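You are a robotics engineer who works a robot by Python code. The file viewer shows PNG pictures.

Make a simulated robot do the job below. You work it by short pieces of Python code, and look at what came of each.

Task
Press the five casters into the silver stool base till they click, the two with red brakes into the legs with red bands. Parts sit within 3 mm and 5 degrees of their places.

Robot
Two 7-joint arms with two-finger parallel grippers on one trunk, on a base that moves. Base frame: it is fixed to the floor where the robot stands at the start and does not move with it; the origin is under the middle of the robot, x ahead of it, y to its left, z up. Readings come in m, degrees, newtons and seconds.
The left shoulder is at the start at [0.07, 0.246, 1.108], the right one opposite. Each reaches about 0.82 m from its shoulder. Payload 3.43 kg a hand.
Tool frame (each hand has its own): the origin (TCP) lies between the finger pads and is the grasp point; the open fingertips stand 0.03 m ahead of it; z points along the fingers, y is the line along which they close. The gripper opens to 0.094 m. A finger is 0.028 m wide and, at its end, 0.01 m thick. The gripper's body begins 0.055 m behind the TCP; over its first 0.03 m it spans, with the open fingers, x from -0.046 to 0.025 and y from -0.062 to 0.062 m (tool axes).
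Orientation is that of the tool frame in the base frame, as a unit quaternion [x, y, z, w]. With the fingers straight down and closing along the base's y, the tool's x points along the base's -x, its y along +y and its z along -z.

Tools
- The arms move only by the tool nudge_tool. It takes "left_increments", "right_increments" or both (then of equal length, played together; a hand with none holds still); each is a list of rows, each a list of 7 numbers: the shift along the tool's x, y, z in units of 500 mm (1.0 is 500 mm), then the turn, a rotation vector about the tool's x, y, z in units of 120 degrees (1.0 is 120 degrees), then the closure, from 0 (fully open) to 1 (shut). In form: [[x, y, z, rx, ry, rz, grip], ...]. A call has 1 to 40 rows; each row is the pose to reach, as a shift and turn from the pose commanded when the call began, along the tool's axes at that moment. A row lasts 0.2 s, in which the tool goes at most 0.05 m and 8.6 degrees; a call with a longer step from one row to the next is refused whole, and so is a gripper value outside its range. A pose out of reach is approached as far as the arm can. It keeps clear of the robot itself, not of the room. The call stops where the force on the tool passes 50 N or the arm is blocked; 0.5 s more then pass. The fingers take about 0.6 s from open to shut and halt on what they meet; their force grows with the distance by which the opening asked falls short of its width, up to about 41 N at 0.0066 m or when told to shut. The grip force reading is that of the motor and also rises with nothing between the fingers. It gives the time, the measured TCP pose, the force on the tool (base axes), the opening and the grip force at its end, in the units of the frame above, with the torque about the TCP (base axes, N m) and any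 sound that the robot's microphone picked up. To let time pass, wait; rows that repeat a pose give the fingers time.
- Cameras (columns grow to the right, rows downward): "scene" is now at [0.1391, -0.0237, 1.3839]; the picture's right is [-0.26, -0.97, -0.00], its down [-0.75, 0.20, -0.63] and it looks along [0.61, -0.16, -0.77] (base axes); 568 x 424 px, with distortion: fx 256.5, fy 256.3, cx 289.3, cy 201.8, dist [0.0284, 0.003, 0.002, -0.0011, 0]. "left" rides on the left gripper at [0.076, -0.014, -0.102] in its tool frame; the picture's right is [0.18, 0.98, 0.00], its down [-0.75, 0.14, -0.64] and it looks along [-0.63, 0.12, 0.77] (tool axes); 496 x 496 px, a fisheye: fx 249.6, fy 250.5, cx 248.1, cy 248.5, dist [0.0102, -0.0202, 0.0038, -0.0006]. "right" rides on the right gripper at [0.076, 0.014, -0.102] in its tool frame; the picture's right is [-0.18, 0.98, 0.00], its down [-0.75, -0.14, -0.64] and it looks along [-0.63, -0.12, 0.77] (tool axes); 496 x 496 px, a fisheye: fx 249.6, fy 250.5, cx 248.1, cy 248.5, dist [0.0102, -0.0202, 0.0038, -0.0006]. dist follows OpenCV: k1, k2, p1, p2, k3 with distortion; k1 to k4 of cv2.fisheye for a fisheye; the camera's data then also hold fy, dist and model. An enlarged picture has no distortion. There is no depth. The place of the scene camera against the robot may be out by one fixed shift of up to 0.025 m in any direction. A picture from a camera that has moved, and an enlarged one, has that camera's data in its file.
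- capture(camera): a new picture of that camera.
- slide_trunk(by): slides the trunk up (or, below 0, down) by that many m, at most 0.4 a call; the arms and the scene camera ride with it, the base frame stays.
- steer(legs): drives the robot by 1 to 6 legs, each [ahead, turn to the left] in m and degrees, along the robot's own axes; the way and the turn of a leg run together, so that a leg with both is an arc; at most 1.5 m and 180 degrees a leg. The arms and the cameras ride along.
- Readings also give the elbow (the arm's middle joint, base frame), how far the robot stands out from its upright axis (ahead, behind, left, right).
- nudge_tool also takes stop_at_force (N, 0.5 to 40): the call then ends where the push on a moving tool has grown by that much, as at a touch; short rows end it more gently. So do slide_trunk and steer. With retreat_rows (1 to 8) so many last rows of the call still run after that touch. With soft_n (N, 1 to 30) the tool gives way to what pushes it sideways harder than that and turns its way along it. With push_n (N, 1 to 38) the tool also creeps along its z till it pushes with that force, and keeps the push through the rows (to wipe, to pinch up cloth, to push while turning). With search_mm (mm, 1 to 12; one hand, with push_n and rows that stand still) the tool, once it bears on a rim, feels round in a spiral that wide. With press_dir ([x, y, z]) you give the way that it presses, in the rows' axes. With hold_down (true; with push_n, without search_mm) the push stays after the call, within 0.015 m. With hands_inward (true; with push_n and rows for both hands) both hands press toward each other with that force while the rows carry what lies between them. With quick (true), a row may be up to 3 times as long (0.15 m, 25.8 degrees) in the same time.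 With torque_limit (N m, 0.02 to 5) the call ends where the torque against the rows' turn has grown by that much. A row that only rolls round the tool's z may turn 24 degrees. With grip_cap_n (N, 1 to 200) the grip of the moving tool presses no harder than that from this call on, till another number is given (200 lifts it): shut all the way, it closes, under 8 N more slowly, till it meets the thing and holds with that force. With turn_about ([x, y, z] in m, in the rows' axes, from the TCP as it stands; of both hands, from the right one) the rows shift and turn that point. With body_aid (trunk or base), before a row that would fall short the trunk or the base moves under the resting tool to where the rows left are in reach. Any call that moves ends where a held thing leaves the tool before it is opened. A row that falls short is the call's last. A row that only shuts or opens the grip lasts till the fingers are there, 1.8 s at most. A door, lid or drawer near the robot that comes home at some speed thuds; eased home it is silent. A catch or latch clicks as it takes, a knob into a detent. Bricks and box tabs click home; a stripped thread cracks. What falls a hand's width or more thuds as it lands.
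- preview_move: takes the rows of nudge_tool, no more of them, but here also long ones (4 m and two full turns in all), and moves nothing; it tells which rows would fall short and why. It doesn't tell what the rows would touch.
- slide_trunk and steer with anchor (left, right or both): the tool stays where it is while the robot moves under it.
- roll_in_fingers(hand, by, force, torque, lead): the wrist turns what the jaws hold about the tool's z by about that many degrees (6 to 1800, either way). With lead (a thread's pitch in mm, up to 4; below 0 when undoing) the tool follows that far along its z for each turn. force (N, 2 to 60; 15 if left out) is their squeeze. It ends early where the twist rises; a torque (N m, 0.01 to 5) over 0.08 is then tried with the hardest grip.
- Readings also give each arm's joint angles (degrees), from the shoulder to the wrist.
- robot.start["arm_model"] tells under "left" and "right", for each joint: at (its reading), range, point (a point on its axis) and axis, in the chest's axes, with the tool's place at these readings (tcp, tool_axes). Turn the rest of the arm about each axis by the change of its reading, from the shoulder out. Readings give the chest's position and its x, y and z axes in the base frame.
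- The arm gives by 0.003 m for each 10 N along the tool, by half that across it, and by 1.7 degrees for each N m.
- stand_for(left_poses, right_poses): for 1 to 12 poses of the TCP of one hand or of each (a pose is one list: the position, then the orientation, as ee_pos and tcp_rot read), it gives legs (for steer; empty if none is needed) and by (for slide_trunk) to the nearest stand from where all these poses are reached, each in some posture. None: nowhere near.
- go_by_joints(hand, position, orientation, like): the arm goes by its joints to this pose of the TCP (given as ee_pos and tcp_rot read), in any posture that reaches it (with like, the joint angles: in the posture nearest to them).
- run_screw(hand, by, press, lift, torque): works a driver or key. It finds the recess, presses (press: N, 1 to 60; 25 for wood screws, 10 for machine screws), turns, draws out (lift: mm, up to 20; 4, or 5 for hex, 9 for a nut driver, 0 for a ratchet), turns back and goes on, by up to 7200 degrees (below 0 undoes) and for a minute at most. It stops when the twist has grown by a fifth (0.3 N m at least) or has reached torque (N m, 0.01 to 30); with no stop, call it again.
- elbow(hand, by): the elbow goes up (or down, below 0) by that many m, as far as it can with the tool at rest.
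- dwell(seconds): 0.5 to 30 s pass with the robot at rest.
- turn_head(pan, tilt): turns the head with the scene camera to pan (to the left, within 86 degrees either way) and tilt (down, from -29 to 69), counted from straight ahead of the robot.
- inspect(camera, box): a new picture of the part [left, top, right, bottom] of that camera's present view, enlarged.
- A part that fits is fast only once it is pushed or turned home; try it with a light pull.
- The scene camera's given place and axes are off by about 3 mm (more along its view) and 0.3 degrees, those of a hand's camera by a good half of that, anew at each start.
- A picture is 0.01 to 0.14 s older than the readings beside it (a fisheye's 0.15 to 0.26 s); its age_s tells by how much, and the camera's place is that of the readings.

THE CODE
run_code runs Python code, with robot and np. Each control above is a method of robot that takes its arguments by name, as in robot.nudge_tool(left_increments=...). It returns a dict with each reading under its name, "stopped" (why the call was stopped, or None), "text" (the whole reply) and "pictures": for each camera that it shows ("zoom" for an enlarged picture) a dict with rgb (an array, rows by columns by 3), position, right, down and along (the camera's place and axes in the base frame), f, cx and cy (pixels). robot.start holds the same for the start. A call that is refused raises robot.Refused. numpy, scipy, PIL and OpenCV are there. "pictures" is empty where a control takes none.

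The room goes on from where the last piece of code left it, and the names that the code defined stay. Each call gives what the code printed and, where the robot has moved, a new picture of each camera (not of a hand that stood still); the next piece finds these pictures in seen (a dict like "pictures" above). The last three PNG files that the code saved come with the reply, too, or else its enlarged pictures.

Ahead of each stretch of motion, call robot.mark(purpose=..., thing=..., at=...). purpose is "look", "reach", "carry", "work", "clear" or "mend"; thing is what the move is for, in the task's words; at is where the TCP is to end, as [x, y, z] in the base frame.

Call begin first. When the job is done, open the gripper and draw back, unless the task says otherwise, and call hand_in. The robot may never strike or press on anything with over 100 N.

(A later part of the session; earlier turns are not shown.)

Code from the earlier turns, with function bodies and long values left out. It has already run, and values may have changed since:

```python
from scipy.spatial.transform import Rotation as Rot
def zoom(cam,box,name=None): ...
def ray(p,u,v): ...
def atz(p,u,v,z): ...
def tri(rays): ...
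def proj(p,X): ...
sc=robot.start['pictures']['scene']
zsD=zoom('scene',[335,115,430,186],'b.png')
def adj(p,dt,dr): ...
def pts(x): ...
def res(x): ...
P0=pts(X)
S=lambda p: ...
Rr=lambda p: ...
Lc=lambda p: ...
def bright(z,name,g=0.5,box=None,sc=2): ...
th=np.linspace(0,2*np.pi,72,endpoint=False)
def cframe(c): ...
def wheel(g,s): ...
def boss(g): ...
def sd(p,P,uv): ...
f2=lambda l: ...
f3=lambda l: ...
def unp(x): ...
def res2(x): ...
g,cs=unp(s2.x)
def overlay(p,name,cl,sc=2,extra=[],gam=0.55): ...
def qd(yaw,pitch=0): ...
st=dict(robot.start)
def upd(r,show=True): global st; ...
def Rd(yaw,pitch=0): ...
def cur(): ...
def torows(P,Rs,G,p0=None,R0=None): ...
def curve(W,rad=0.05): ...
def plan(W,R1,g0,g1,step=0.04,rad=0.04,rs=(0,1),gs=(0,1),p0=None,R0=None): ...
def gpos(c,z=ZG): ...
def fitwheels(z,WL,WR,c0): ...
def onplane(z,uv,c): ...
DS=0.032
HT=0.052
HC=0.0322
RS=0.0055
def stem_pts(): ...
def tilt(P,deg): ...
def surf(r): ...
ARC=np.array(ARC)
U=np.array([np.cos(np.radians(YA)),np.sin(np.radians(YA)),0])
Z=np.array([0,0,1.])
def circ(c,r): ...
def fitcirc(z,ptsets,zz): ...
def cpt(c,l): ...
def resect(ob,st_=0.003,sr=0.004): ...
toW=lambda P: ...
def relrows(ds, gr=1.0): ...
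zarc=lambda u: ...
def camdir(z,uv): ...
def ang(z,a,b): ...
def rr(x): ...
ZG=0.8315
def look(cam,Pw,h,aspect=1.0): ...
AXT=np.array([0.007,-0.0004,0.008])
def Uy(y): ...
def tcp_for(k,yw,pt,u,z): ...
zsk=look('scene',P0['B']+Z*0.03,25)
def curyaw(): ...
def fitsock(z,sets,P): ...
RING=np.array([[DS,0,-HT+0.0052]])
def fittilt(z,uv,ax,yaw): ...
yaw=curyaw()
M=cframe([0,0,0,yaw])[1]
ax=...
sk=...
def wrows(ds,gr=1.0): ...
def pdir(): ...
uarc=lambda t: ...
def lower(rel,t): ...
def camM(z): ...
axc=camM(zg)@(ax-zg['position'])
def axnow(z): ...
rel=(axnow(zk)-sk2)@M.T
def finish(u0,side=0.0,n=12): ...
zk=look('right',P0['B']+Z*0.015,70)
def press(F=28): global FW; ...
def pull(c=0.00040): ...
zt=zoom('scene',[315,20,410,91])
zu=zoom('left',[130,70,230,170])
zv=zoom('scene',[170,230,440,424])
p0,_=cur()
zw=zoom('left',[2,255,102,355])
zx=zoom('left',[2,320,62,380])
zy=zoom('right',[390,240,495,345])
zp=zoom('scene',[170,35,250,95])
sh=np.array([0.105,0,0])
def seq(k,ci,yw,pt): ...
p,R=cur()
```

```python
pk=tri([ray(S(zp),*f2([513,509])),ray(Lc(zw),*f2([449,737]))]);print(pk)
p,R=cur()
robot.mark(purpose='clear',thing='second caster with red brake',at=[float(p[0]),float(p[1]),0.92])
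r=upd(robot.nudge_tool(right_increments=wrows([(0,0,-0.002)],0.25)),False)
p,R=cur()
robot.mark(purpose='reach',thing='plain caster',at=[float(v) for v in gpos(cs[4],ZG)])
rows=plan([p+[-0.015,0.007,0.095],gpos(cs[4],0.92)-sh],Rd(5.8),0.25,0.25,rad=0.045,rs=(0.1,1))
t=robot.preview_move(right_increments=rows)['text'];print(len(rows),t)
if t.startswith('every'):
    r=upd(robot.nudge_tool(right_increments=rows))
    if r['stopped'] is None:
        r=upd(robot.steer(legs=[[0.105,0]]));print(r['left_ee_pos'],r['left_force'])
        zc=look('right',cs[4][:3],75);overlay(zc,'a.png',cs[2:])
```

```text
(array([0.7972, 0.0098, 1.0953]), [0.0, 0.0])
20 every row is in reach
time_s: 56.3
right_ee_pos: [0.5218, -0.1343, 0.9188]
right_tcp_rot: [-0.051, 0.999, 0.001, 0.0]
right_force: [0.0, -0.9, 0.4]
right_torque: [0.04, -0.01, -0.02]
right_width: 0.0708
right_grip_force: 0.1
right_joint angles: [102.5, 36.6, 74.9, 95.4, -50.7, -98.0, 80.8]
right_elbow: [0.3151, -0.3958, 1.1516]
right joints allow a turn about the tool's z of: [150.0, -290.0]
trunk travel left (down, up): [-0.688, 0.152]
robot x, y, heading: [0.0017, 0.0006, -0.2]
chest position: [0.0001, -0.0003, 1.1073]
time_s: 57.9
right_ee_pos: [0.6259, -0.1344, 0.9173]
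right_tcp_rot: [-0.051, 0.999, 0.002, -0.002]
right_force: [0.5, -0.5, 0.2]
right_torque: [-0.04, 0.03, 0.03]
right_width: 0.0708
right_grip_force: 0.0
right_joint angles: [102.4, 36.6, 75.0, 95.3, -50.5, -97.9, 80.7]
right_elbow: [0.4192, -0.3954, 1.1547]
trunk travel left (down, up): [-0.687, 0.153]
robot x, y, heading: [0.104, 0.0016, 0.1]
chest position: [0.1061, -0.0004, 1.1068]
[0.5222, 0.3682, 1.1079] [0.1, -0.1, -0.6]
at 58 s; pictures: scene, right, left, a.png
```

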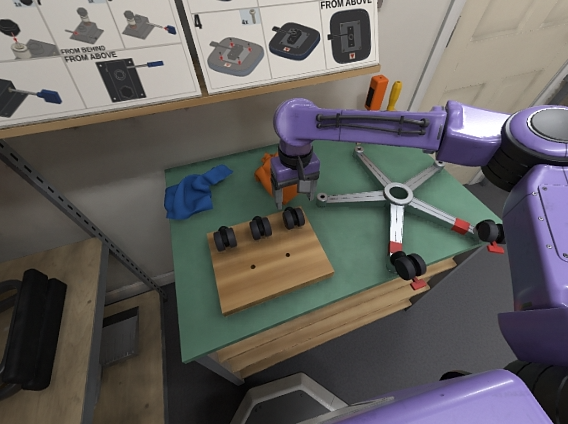

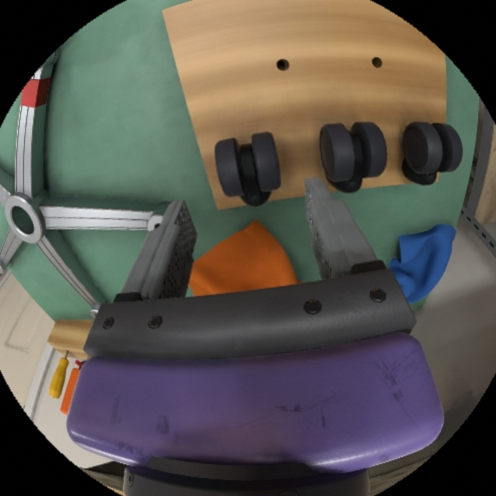

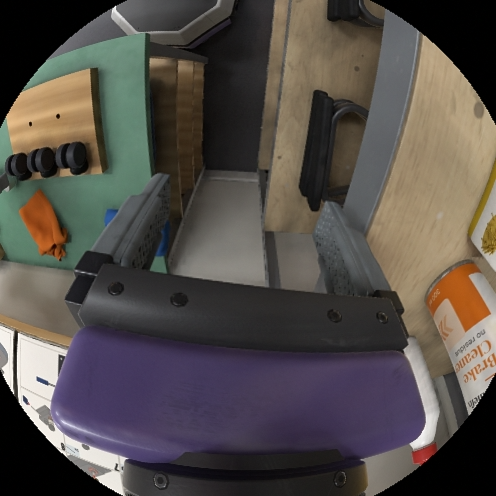

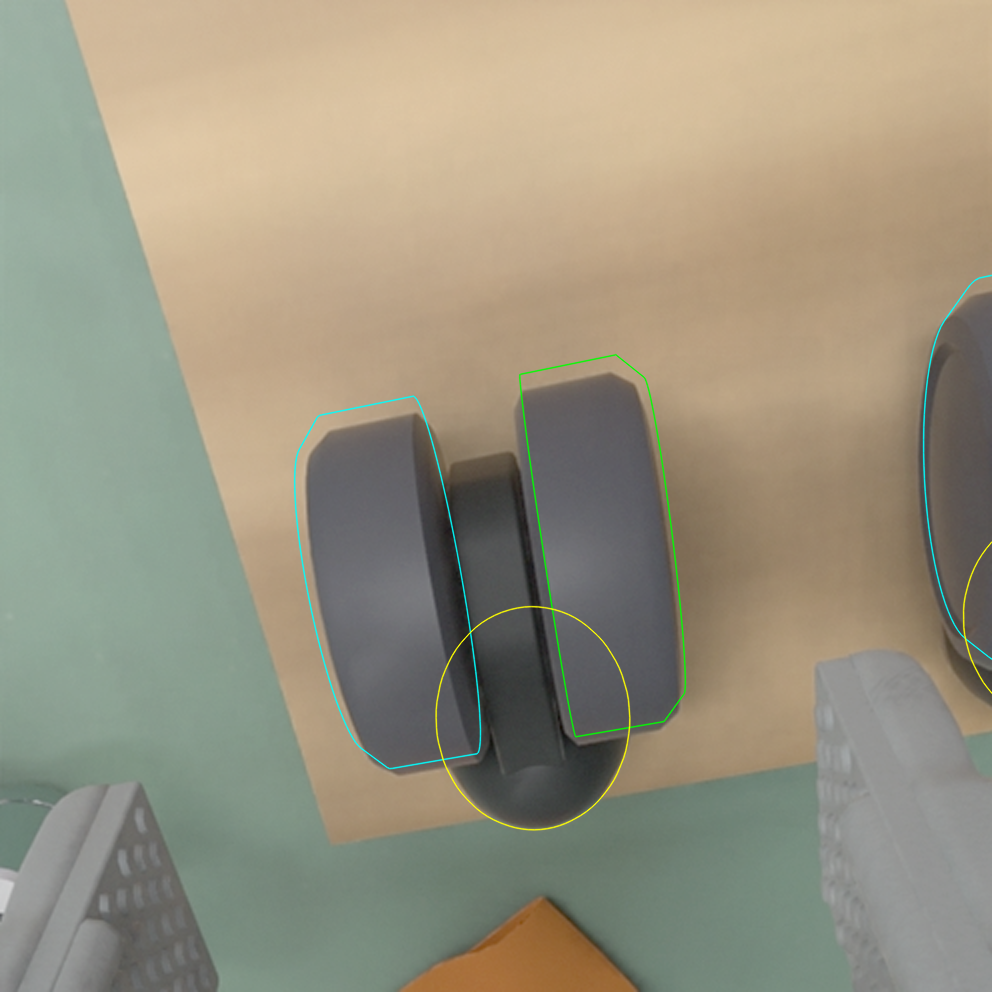

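```python
rows=plan([gpos(cs[4],0.829)+U*0.002],Rd(5.8),0.25,0.25,step=0.025)
rows+= [rows[-1][:6]+[1.0]]
r=upd(robot.nudge_tool(right_increments=rows))
zg=zoom('right',[150,130,350,330]);overlay(zg,'a.png',cs[4:])
K,YW,PT='D',-5,50
p,R=cur()
hv=tcp_for(K,YW,PT,0.015,0.079)
rows=plan([np.r_[p[:2],0.925],np.r_[hv[:2]+[-0.04,0.05],0.92],hv],Rd(YW,-PT),1,1,step=0.04,rad=[0.05,0.06],rs=(0.12,0.85))
print(len(rows),robot.preview_move(right_increments=rows+torows([tcp_for(K,YW,PT,0.022,0.055),tcp_for(K,YW,PT,-0.032,0.05),tcp_for(K,YW,PT,-0.032,0.015)],[Rd(YW,-PT)]*3,[1]*3))['text'])
def trace(rows):
    p,R=cur()
    for w in rows:
        q=p+R.apply(np.array(w[:3])*0.5);Q=R*Rot.from_rotvec(np.radians(np.array(w[3:6])*120));print(np.round(q,3),'wrist',np.round(q+Q.apply([0,0,-0.19]),3),'cam',np.round(q+Q.apply([0.076,0.014,-0.102]),3))
trace(rows)
```

```text
time_s: 60.3
right_ee_pos: [0.6286, -0.1349, 0.8317]
right_tcp_rot: [-0.05, 0.999, 0.0, 0.001]
right_force: [-0.2, -0.1, 0.6]
right_torque: [-0.02, 0.0, 0.0]
right_width: 0.0514
right_grip_force: 41.1
right_joint angles: [93.8, 34.3, 71.5, 92.3, -62.0, -87.4, 76.8]
right_elbow: [0.4302, -0.3875, 1.1152]
right joints allow a turn about the tool's z of: [160.0, -260.0]
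trunk travel left (down, up): [-0.687, 0.153]
robot x, y, heading: [0.1039, 0.0016, 0.1]
chest position: [0.1041, -0.0004, 1.1077]
17 every row is in reach
[ 0.629 -0.135  0.842] wrist [ 0.628 -0.135  1.032] cam [ 0.551 -0.129  0.944]
[ 0.629 -0.135  0.858] wrist [ 0.628 -0.135  1.048] cam [ 0.551 -0.129  0.959]
[ 0.629 -0.135  0.879] wrist [ 0.628 -0.135  1.069] cam [ 0.551 -0.129  0.981]
[ 0.634 -0.141  0.904] wrist [ 0.625 -0.141  1.094] cam [ 0.552 -0.134  1.002]
[ 0.651 -0.161  0.92 ] wrist [ 0.627 -0.161  1.108] cam [ 0.562 -0.153  1.011]
[ 0.673 -0.188  0.924] wrist [ 0.633 -0.187  1.11 ] cam [ 0.577 -0.178  1.007]
[ 0.698 -0.216  0.923] wrist [ 0.64  -0.215  1.105] cam [ 0.594 -0.205  0.997]
[ 0.723 -0.246  0.923] wrist [ 0.648 -0.244  1.097] cam [ 0.613 -0.233  0.986]
[ 0.749 -0.277  0.922] wrist [ 0.657 -0.273  1.088] cam [ 0.633 -0.261  0.974]
[ 0.774 -0.307  0.922] wrist [ 0.666 -0.301  1.078] cam [ 0.654 -0.288  0.962]
[ 0.798 -0.335  0.921] wrist [ 0.676 -0.327  1.067] cam [ 0.675 -0.315  0.95 ]
[ 0.821 -0.362  0.92 ] wrist [ 0.687 -0.352  1.054] cam [ 0.696 -0.339  0.938]
[ 0.84  -0.386  0.916] wrist [ 0.696 -0.373  1.039] cam [ 0.715 -0.361  0.924]
[ 0.857 -0.406  0.909] wrist [ 0.712 -0.393  1.031] cam [ 0.731 -0.38   0.916]
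[ 0.869 -0.421  0.9  ] wrist [ 0.724 -0.408  1.022] cam [ 0.744 -0.396  0.907]
[ 0.878 -0.432  0.892] wrist [ 0.733 -0.419  1.015] cam [ 0.753 -0.407  0.9  ]
[ 0.883 -0.439  0.888] wrist [ 0.738 -0.426  1.01 ] cam [ 0.758 -0.414  0.895]
at 60 s; pictures: scene, right, a.png
```

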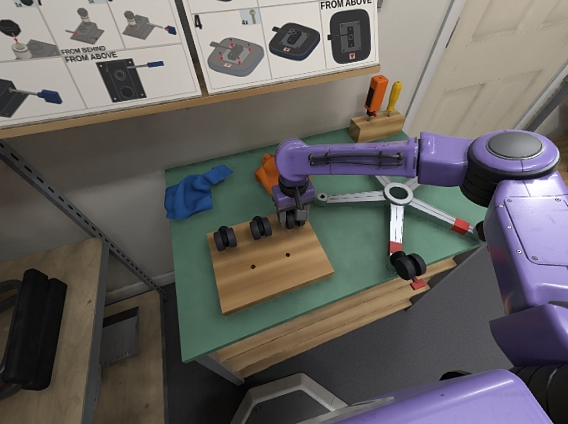

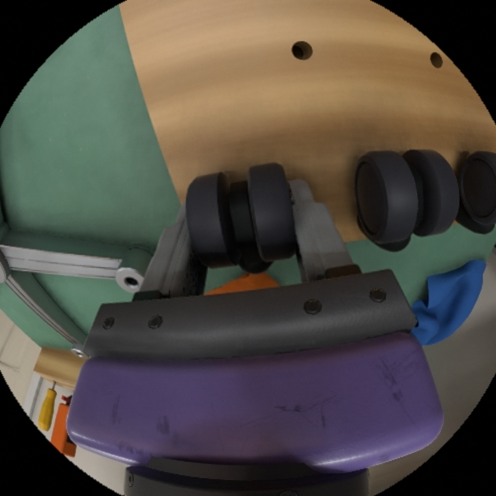

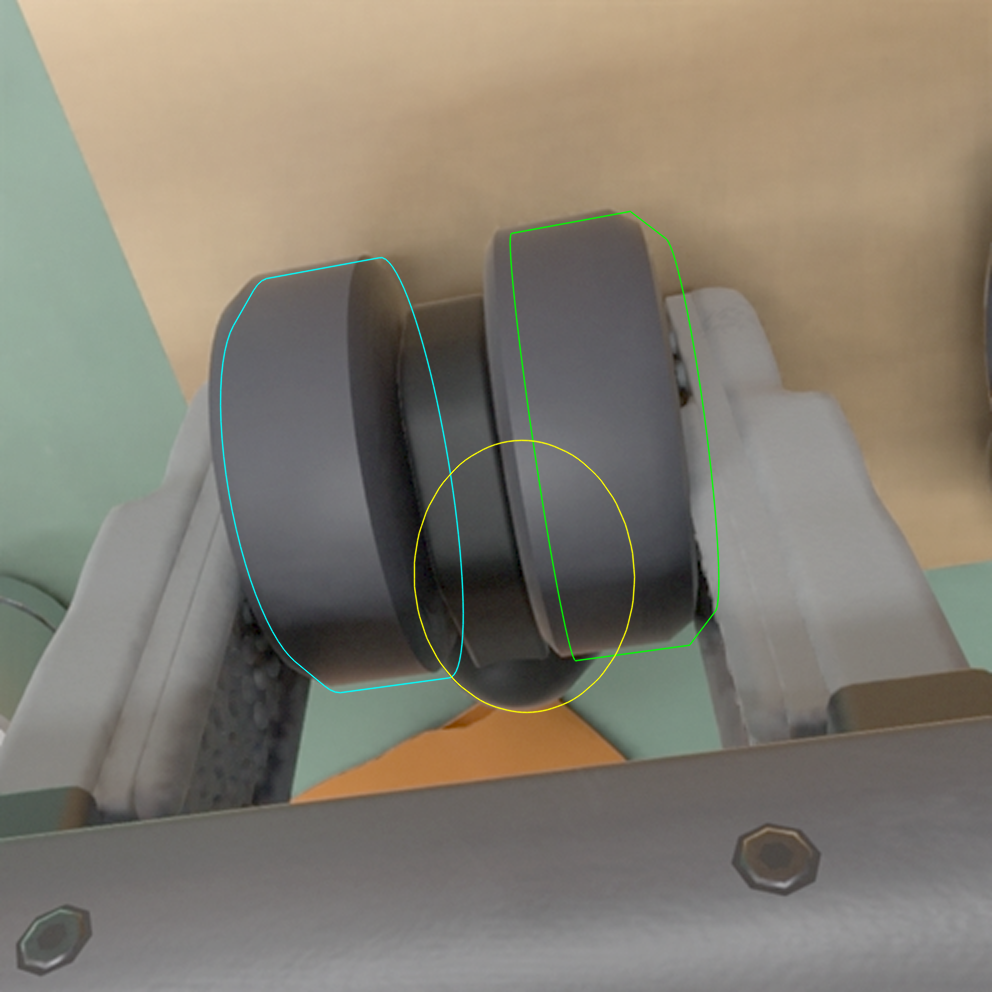

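```python
robot.mark(purpose='carry',thing='plain caster',at=[float(v) for v in tcp_for(K,YW,PT,0.0156,0.057)])
r=upd(robot.nudge_tool(right_increments=rows))
def views():
    global zk,zg,zsk
    zk=look('right',P0[K]+Z*0.02,55);overlay(zk,'a.png',[],extra=[circ(P0[K],r_) for r_ in(0.0072,0.0155)],gam=0.8)
    zg=zoom('right',[150,130,350,330]);bright(zg,'b.png')
    zsk=look('scene',P0[K]+Z*0.03,25);overlay(zsk,'c.png',[],extra=[circ(P0[K],r_) for r_ in(0.0072,0.0155)],gam=0.8)
views()
```

```text
time_s: 64.3
right_ee_pos: [0.8849, -0.4376, 0.8856]
right_tcp_rot: [0.038, 0.906, -0.019, 0.421]
right_force: [-0.6, -0.1, -1.8]
right_torque: [-0.01, -0.01, 0.0]
right_width: 0.0516
right_grip_force: 40.2
right_joint angles: [83.5, 40.8, 81.9, 44.4, -89.0, -33.6, 25.3]
right_elbow: [0.4089, -0.4119, 1.0768]
right joints allow a turn about the tool's z of: [140.0, -190.0]
trunk travel left (down, up): [-0.687, 0.153]
robot x, y, heading: [0.1039, 0.0016, 0.1]
chest position: [0.1044, -0.0007, 1.1077]
at 64 s; pictures: scene, right, a.png, b.png, c.png
```

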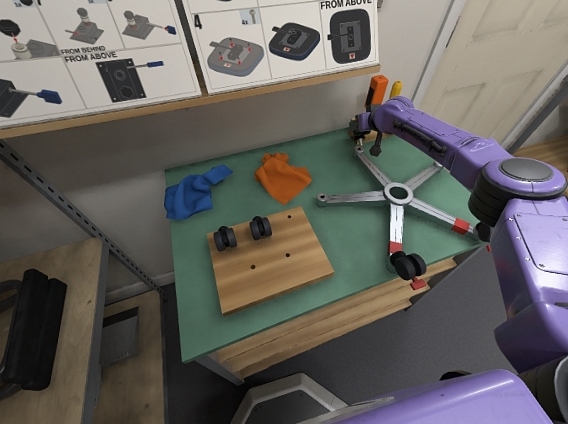

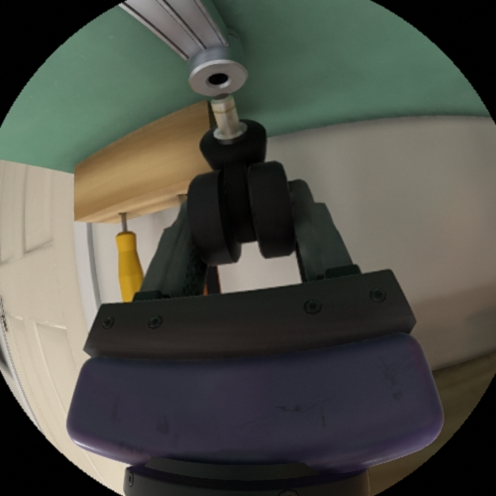

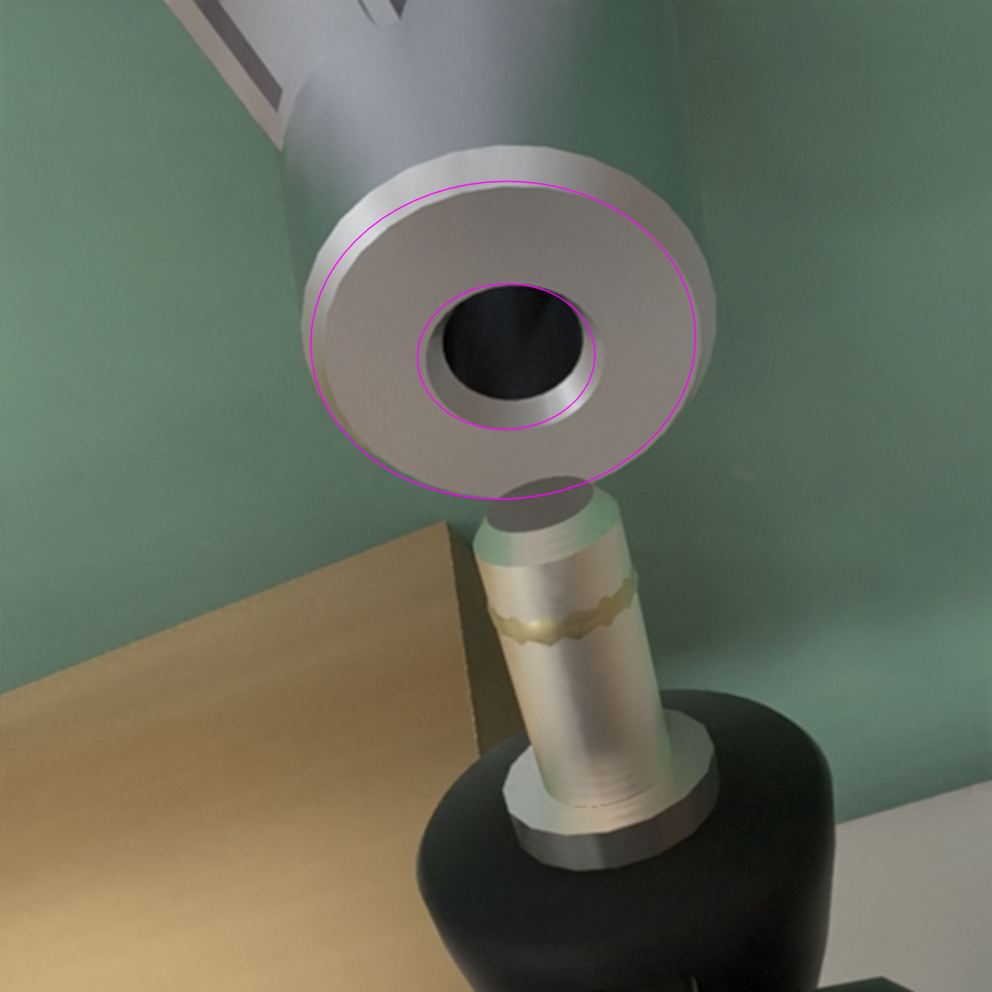

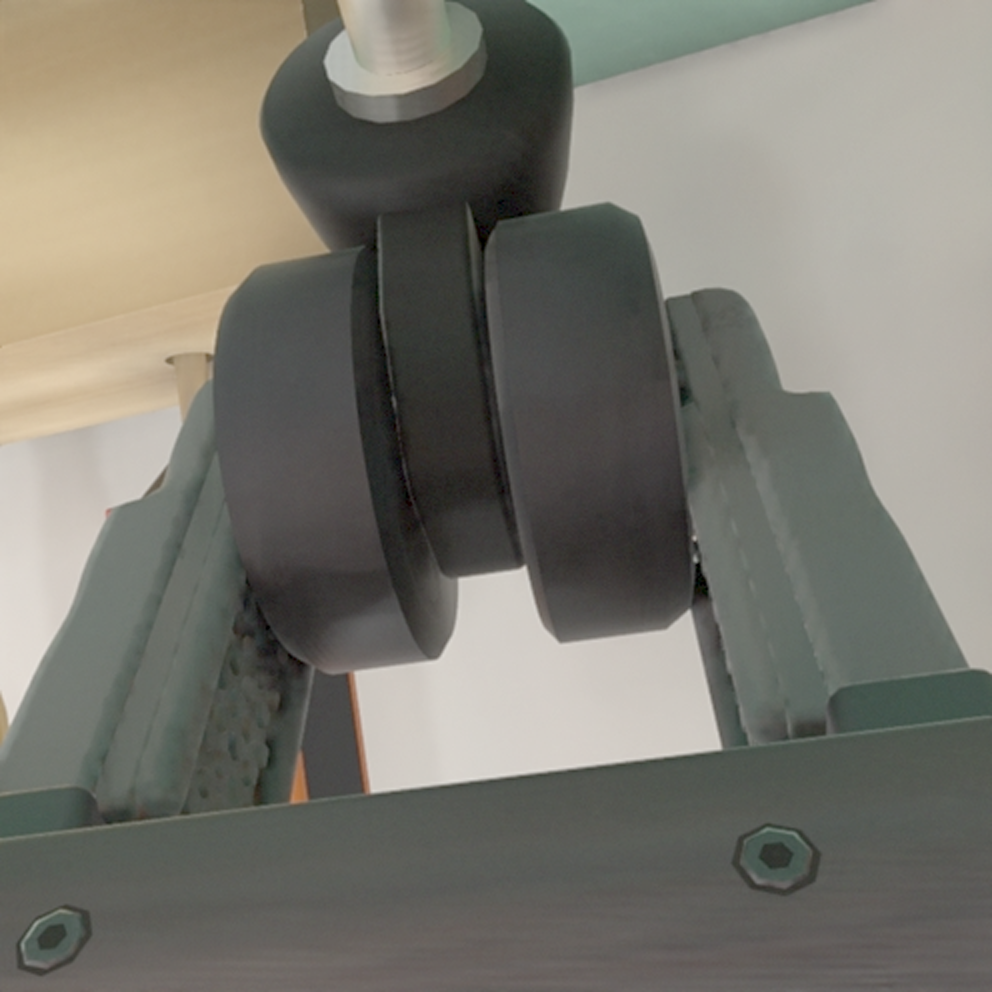

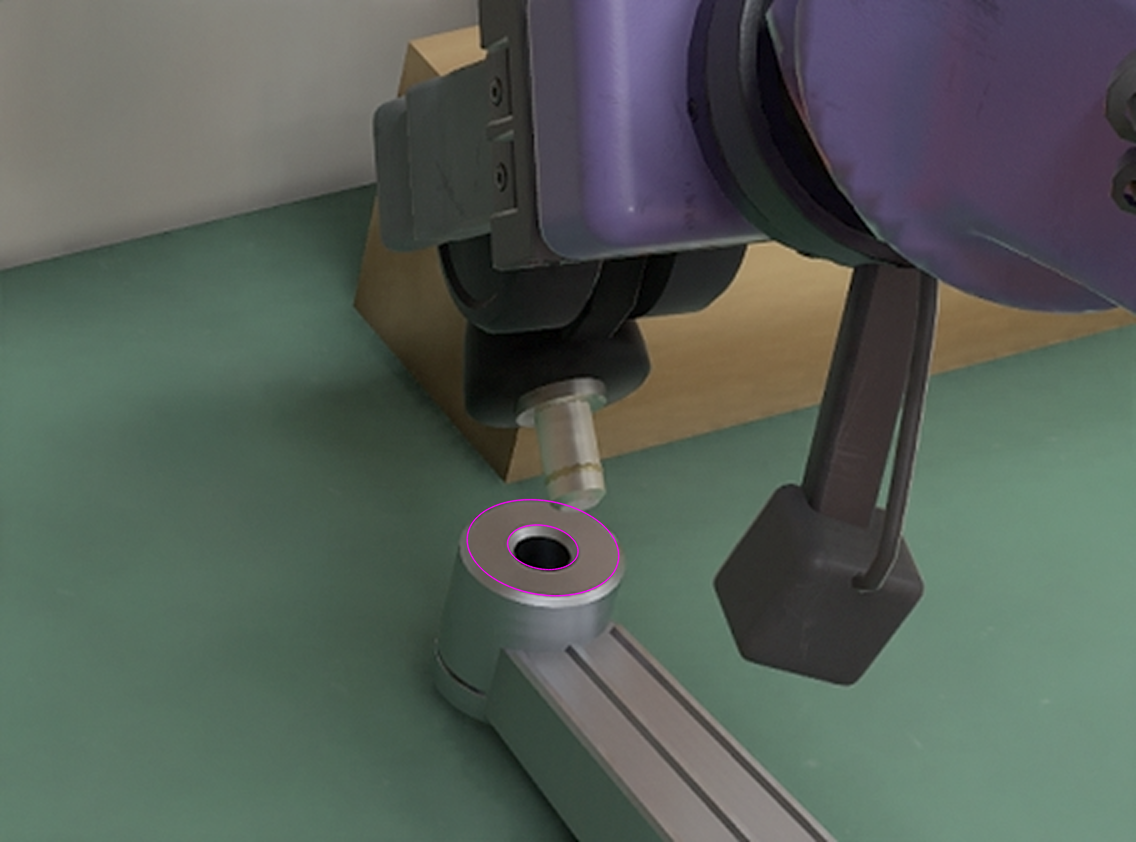

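```python
def measure(WLp,WRp,inner,outer,ring):
    global ax,sk,M,yaw,axc,rel,tl
    p,R=cur();yaw=curyaw();M=cframe([0,0,0,yaw])[1]
    ax,e=fitwheels(zg,f2(WLp),f2(WRp),np.r_[p+R.apply(AXT),yaw]);print(ax,e,R.inv().apply(ax-p),np.degrees(yaw))
    sk,e=fitsock(zk,[(0.0072,inner),(0.0152,outer)],P0[K]);print(sk,e,sk-P0[K])
    axc=camM(zg)@(ax-zg['position']);rel=(ax-sk)@M.T;tl=fittilt(zk,ring,ax,yaw);print('axle rel',rel,tl,uarc(tl[0]))
measure([(500,220),(555,211),(608,202),(640,218),(660,280),(691,540),(690,607),(668,629),(615,637),(560,642),(530,580)],
 [(362,248),(310,256),(258,267),(230,297),(215,370),(243,570),(282,645),(325,674),(385,667),(436,659),(455,620)],
 [(426,358),(450,305),(515,283),(578,303),(603,355),(578,408),(515,429),(452,408)],
 [(324,345),(375,235),(510,186),(645,228),(702,340),(655,445),(385,455),(480,497)],(562,597))
print(fittilt(zk,(562,597),ax,yaw), onplane(zk,f2([540,504]),np.r_[ax,yaw]))
print('scene ring',onplane(zsk,f2([574,474]),np.r_[P0[K]+rel[1]*M[1],yaw]),rel+tilt(RING,tl[0])[0])
```

```text
[ 0.8852 -0.4367  0.8746] 1.6605322134531735 [0.0083 0.001  0.0072] -4.868219623627588
[ 0.8698 -0.4372  0.799 ] 0.790017098559533 [-0.0004  0.0009  0.0006]
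axle rel [0.0153 0.0018 0.0756] (np.float64(54.69999999999979), array([ 0.    , -0.0002,  0.0001])) 0.020345921695941394
(np.float64(54.69999999999979), array([ 0.    , -0.0002,  0.0001])) [-0.0259 -0.     -0.056 ]
scene ring [-0.0084  0.      0.0253] [-0.0044  0.0018  0.0225]
at 64 s; pictures: none, as the robot has not moved
```

```python
def cross(ring,sring,ssock):
    a=adj(zk,P0[K]-sk,np.zeros(3));b=adj(zsk,P0[K]-atz(zsk,*f2(ssock),P0[K][2]),np.zeros(3))
    q,e=tri([ray(a,*f2(ring)),ray(b,*f2(sring))]);q=(q-P0[K])@M.T;m=rel+tilt(RING,tl[0])[0]
    print('ring tri',q,e,'model',m,'pred px',(proj(b,m@M+P0[K])+0.5)*2-0.5);return q
q=cross((562,597),(574.5,472.5),(542.5,548.5))
rel2=rel.copy();rel2[1]=0.0008
u0=lower(rel2,tl[0])
zk=look('right',P0[K]+Z*0.012,50);bright(zk,'a.png',g=0.8)
zsk=look('scene',P0[K]+Z*0.02,20);bright(zsk,'b.png',g=0.7)
```

```text
ring tri [-0.0084  0.0021  0.0258] [0.0004, 0.0004] model [-0.0044  0.0018  0.0225] pred px [[564.6434 475.4655]]
time_s: 66.0
right_ee_pos: [0.888, -0.4378, 0.8696]
right_tcp_rot: [0.038, 0.906, -0.018, 0.421]
right_force: [0.6, 0.1, -1.5]
right_torque: [0.01, -0.01, -0.01]
right_width: 0.0516
right_grip_force: 40.5
right_joint angles: [81.4, 38.1, 82.6, 39.5, -86.4, -31.8, 20.8]
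right_elbow: [0.4143, -0.4035, 1.0651]
right joints allow a turn about the tool's z of: [150.0, -190.0]
trunk travel left (down, up): [-0.687, 0.153]
robot x, y, heading: [0.1039, 0.0016, 0.1]
chest position: [0.1045, -0.0007, 1.1077]
at 66 s; pictures: scene, right, a.png, b.png
```

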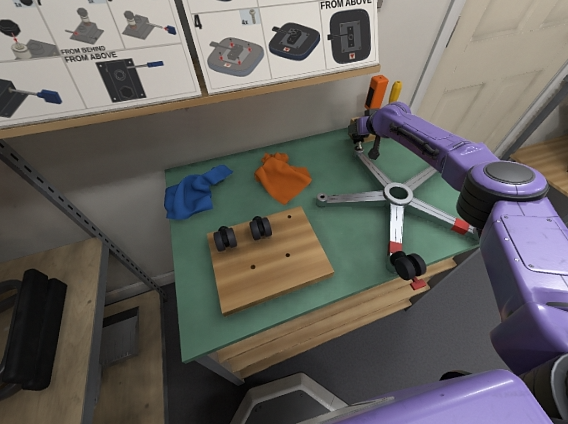

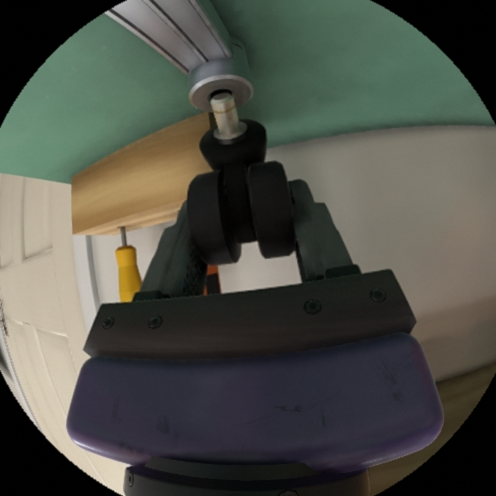

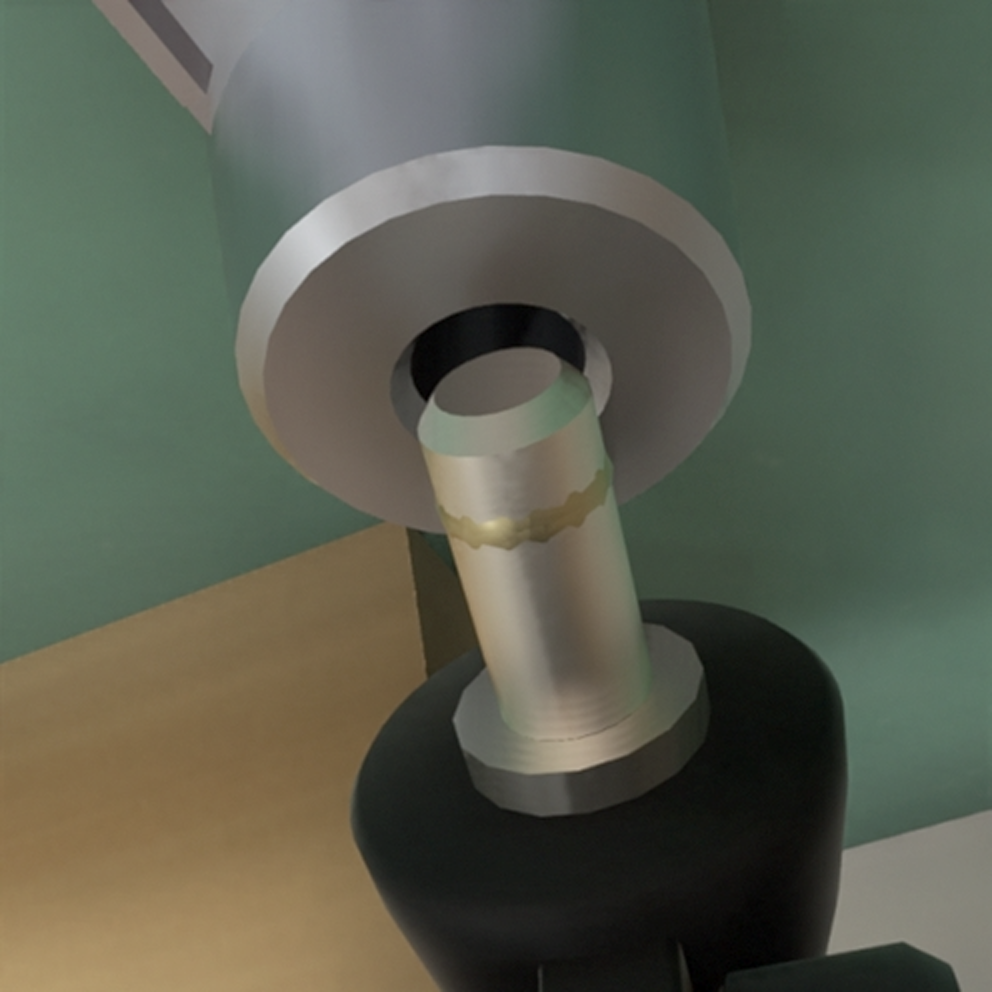

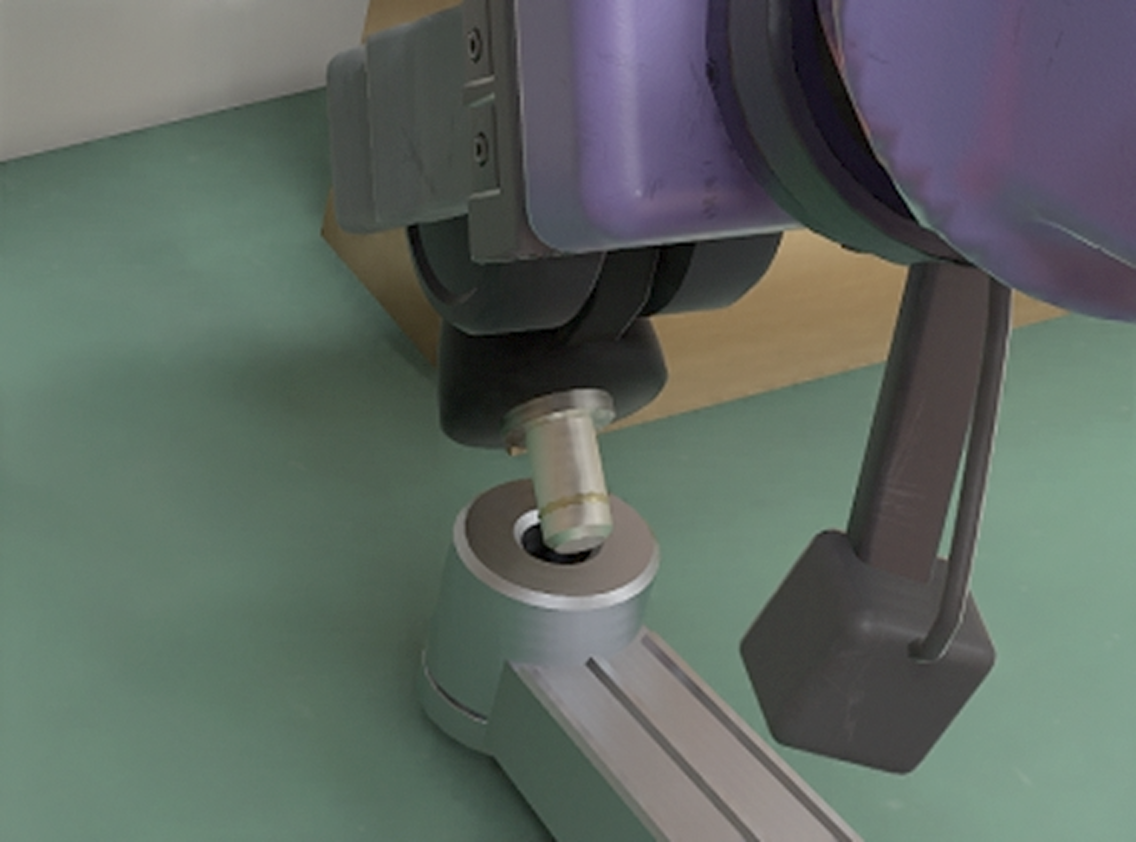

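```python
sk,e=fitsock(zk,[(0.0072,[(391,385),(420,330),(503,302),(582,325),(612,380)]),(0.0152,[(264,375),(285,300),(365,232),(505,195),(640,225),(715,295),(732,355),(700,440),(310,470)])],P0[K]);print(sk-P0[K],e)
ax=axnow(zk);rel=(ax-sk)@M.T;tl=fittilt(zk,(524,490),ax,yaw);print(rel,tl)
q=cross((524,490),(573,503),(557,537))
q=cross((497,382),(578,545),(557,537))
print('tip model',rel+onplane(zk,f2([497,382]),np.r_[ax,yaw]))
def stemrings(ax,t): return [tilt(np.c_[DS+r_*np.cos(th),r_*np.sin(th),np.full(72,z_)],t)@M+ax for r_,z_ in((0.004,-0.053),(RS,-0.051),(RS,-HT+0.0052),(0.009,-HC))]
overlay(zk,'a.png',[],extra=stemrings(ax,tl[0])+[circ(sk,0.0072),circ(sk,0.0152)],gam=0.8)
overlay(zsk,'b.png',[np.r_[ax-sk+P0[K],yaw]],extra=stemrings(ax-sk+P0[K],tl[0])+[circ(P0[K],0.0072),circ(P0[K],0.0152)],gam=0.6)
```

```text
[-0.0005 -0.0002 -0.0009] 0.7058601936420322
[0.02   0.0009 0.0602] (np.float64(55.799999999999784), array([ 0.    , -0.0002,  0.0001]))
ring tri [-0.004  0.001  0.01 ] [0.0003, 0.0003] model [-0.0008  0.0009  0.0074] pred px [[563.1676 504.6272]]
ring tri [-0.0097  0.0012  0.0065] [0.0002, 0.0002] model [-0.0008  0.0009  0.0074] pred px [[563.1676 504.6272]]
tip model [-0.0075  0.0009  0.0052]
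at 66 s; pictures: a.png, b.png
```

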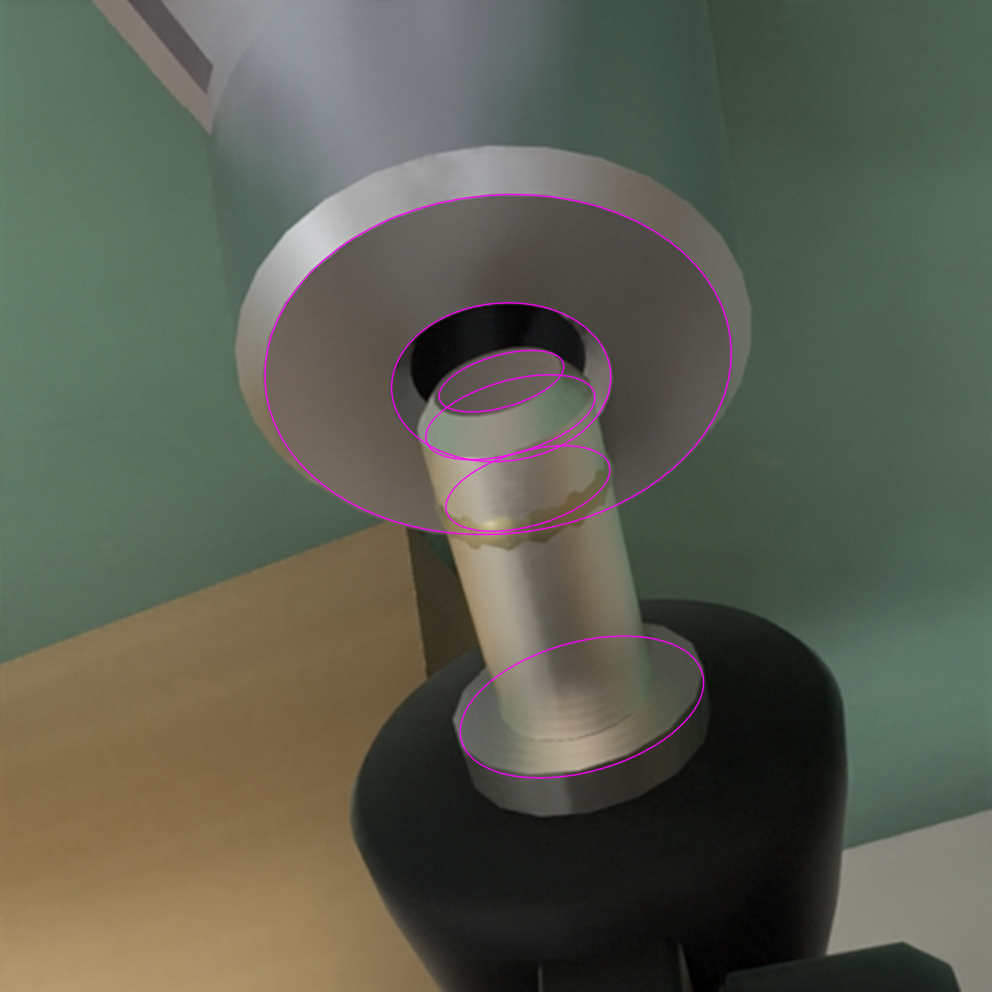

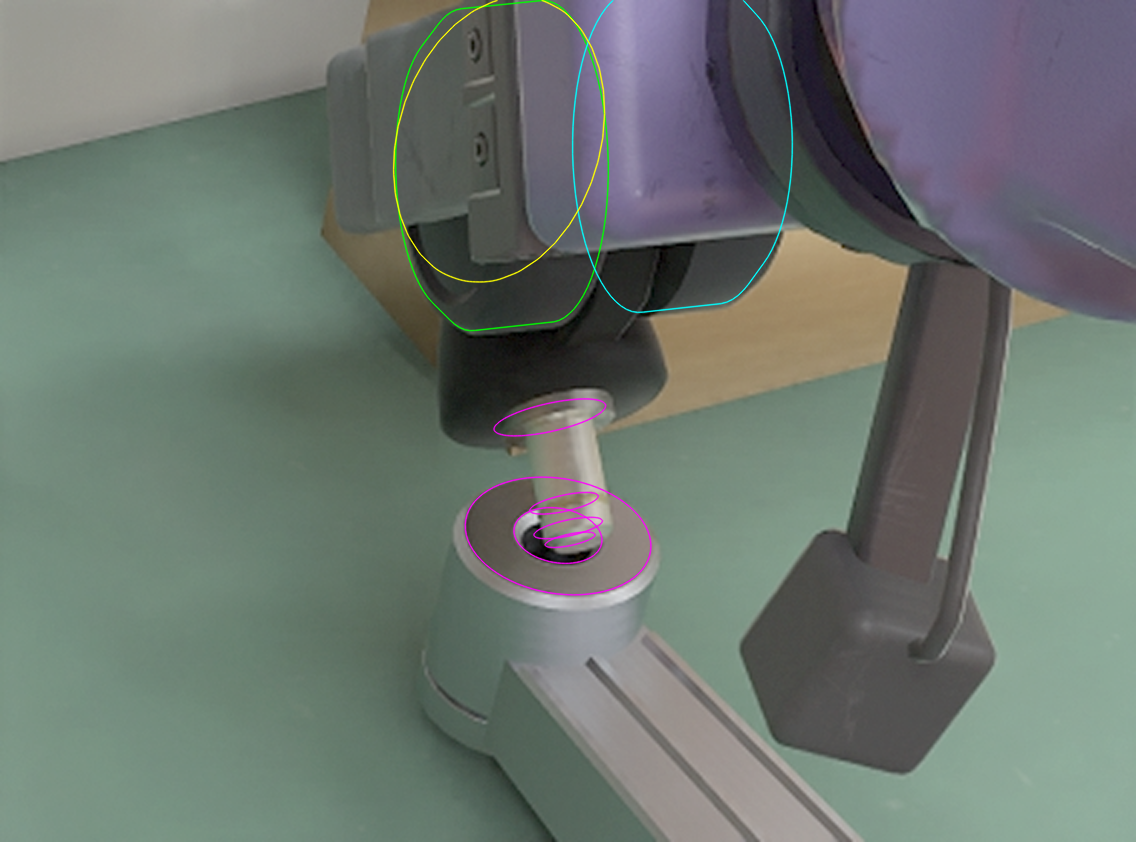

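```python
zarc=lambda u:np.interp(-u,np.r_[-0.03,-0.025,-0.02,-ARC[:-1,1]],np.r_[0.0525,0.0542,0.0558,ARC[:-1,2]])
r=upd(robot.nudge_tool(right_increments=wrows([(0.003,-0.0005,-0.0015),(0.005,-0.0007,-0.004)]),stop_at_force=4),False)
z_=look('right',P0[K]+Z*0.012,50);bright(z_,'a.png',g=0.8)
def swing(u0,u1=-0.013):
    robot.mark(purpose='work',thing='plain caster, into its leg',at=[float(v) for v in tcp_for(K,YW,PT,-0.032,0.033)])
    us=np.r_[u0,np.linspace(u0,u1,int((u0-u1)/0.0022)+1)]
    return upd(robot.nudge_tool(right_increments=wrows([(u-u0,0,zarc(u)-zarc(u0)) for u in us]),push_n=3,press_dir=pdir()))
r=swing(0.025)
zk=look('right',P0[K]+Z*0.012,50);bright(zk,'b.png',g=0.8)
```

```text
time_s: 71.2
right_ee_pos: [0.8548, -0.4375, 0.8639]
right_tcp_rot: [0.038, 0.906, -0.02, 0.421]
right_force: [-0.5, -1.6, -1.2]
right_torque: [-0.15, 0.02, -0.02]
right_width: 0.0516
right_grip_force: 40.4
right_joint angles: [84.9, 47.5, 75.5, 56.7, -99.3, -30.0, 38.2]
right_elbow: [0.3907, -0.442, 1.0807]
right joints allow a turn about the tool's z of: [130.0, -210.0]
trunk travel left (down, up): [-0.687, 0.153]
robot x, y, heading: [0.1039, 0.0016, 0.1]
chest position: [0.1041, -0.0009, 1.1077]
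at 71 s; pictures: scene, right, a.png, b.png
```

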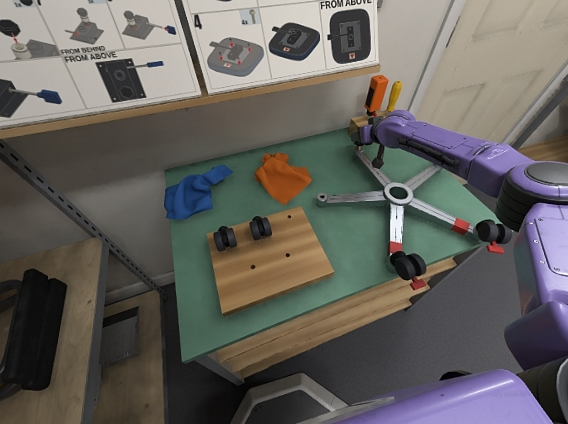

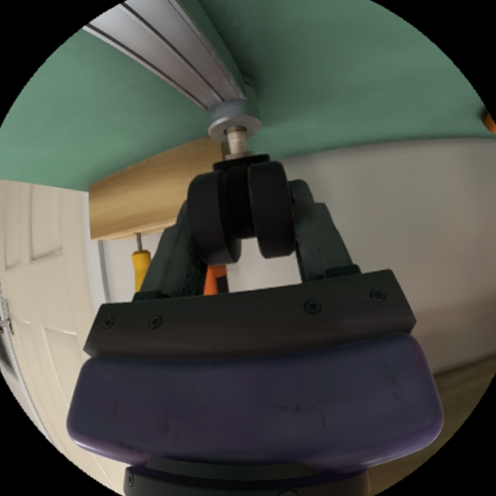

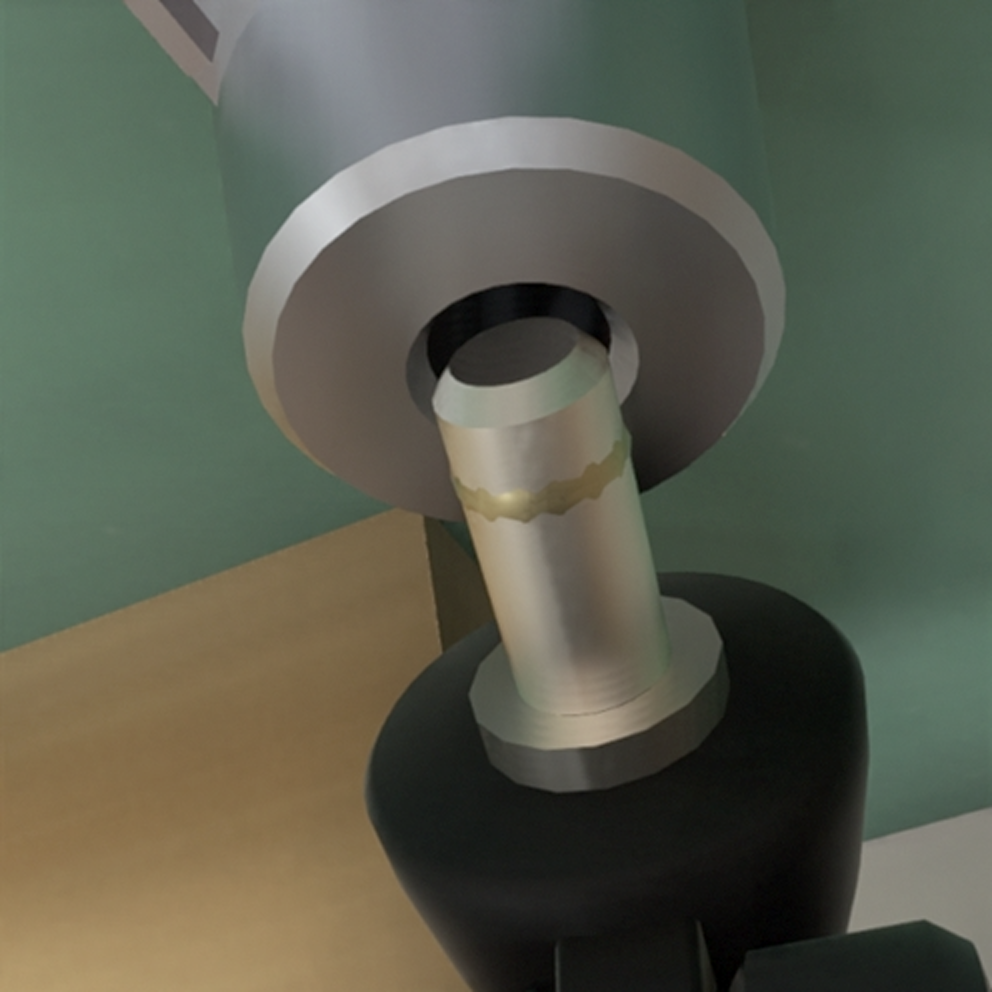

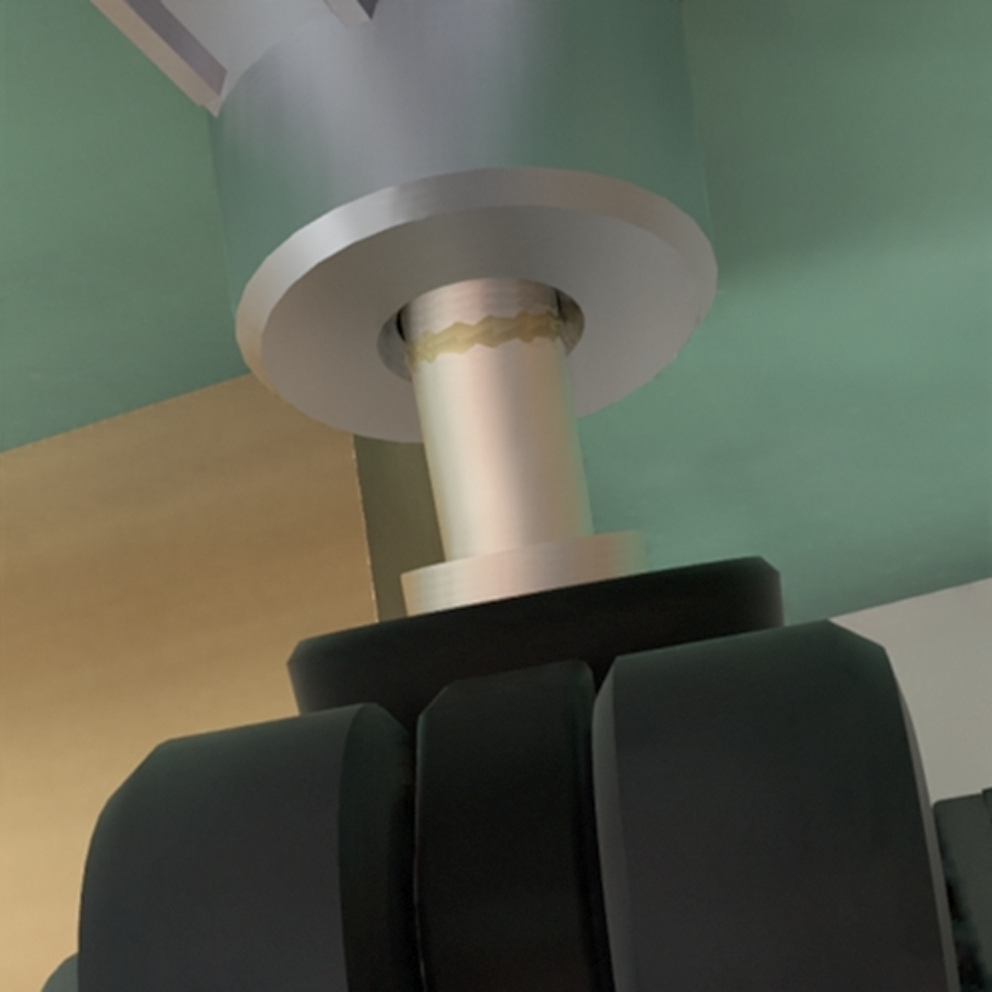

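```python
sk,e=fitsock(zk,[(0.0072,[(378,345),(400,307),(480,278),(560,289),(585,323)]),(0.0152,[(262,345),(285,290),(360,235),(470,207),(580,214),(660,245),(696,295),(670,365),(320,422),(400,442)])],P0[K]);print(sk-P0[K],e)
ax=axnow(zk);rel=(ax-sk)@M.T;tl=fittilt(zk,(487,340),ax,yaw);print(rel,tl,uarc(tl[0]),zk['position'])
p1,_=cur()
uu=float(np.clip((rel[0]+uarc(tl[0]))/2,-0.015,-0.010));print(uu)
finish(uu,-0.0005)
print((cur()[0]-p1)@M.T+rel)
zk=look('right',P0[K]+Z*0.012,50);bright(zk,'a.png',g=0.7)
```

```text
[-0.0039  0.0008 -0.0017] 1.1225752549158012
[-0.0102 -0.0003  0.0538] (np.float64(20.69999999999991), array([ 0.    ,  0.0005, -0.0001])) -0.012440798054956285 [ 0.7285 -0.4107  0.8702]
-0.011328520936959924
time_s: 75.4
right_ee_pos: [0.8348, -0.4355, 0.8426]
right_tcp_rot: [0.039, 0.905, -0.02, 0.422]
right_force: [2.1, -1.7, 4.3]
right_mean force: [2.68, -1.73, 3.35]
right_torque: [-0.09, -0.05, -0.04]
right_width: 0.0516
right_grip_force: 40.2
right_joint angles: [84.2, 51.2, 73.5, 63.3, -108.4, -27.9, 47.3]
right_elbow: [0.3756, -0.4538, 1.0788]
right joints allow a turn about the tool's z of: [130.0, -300.0]
trunk travel left (down, up): [-0.687, 0.153]
robot x, y, heading: [0.1039, 0.0016, 0.1]
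chest position: [0.104, -0.0004, 1.1077]
[-0.0303 -0.      0.0325]
at 75 s; pictures: scene, right, a.png
```

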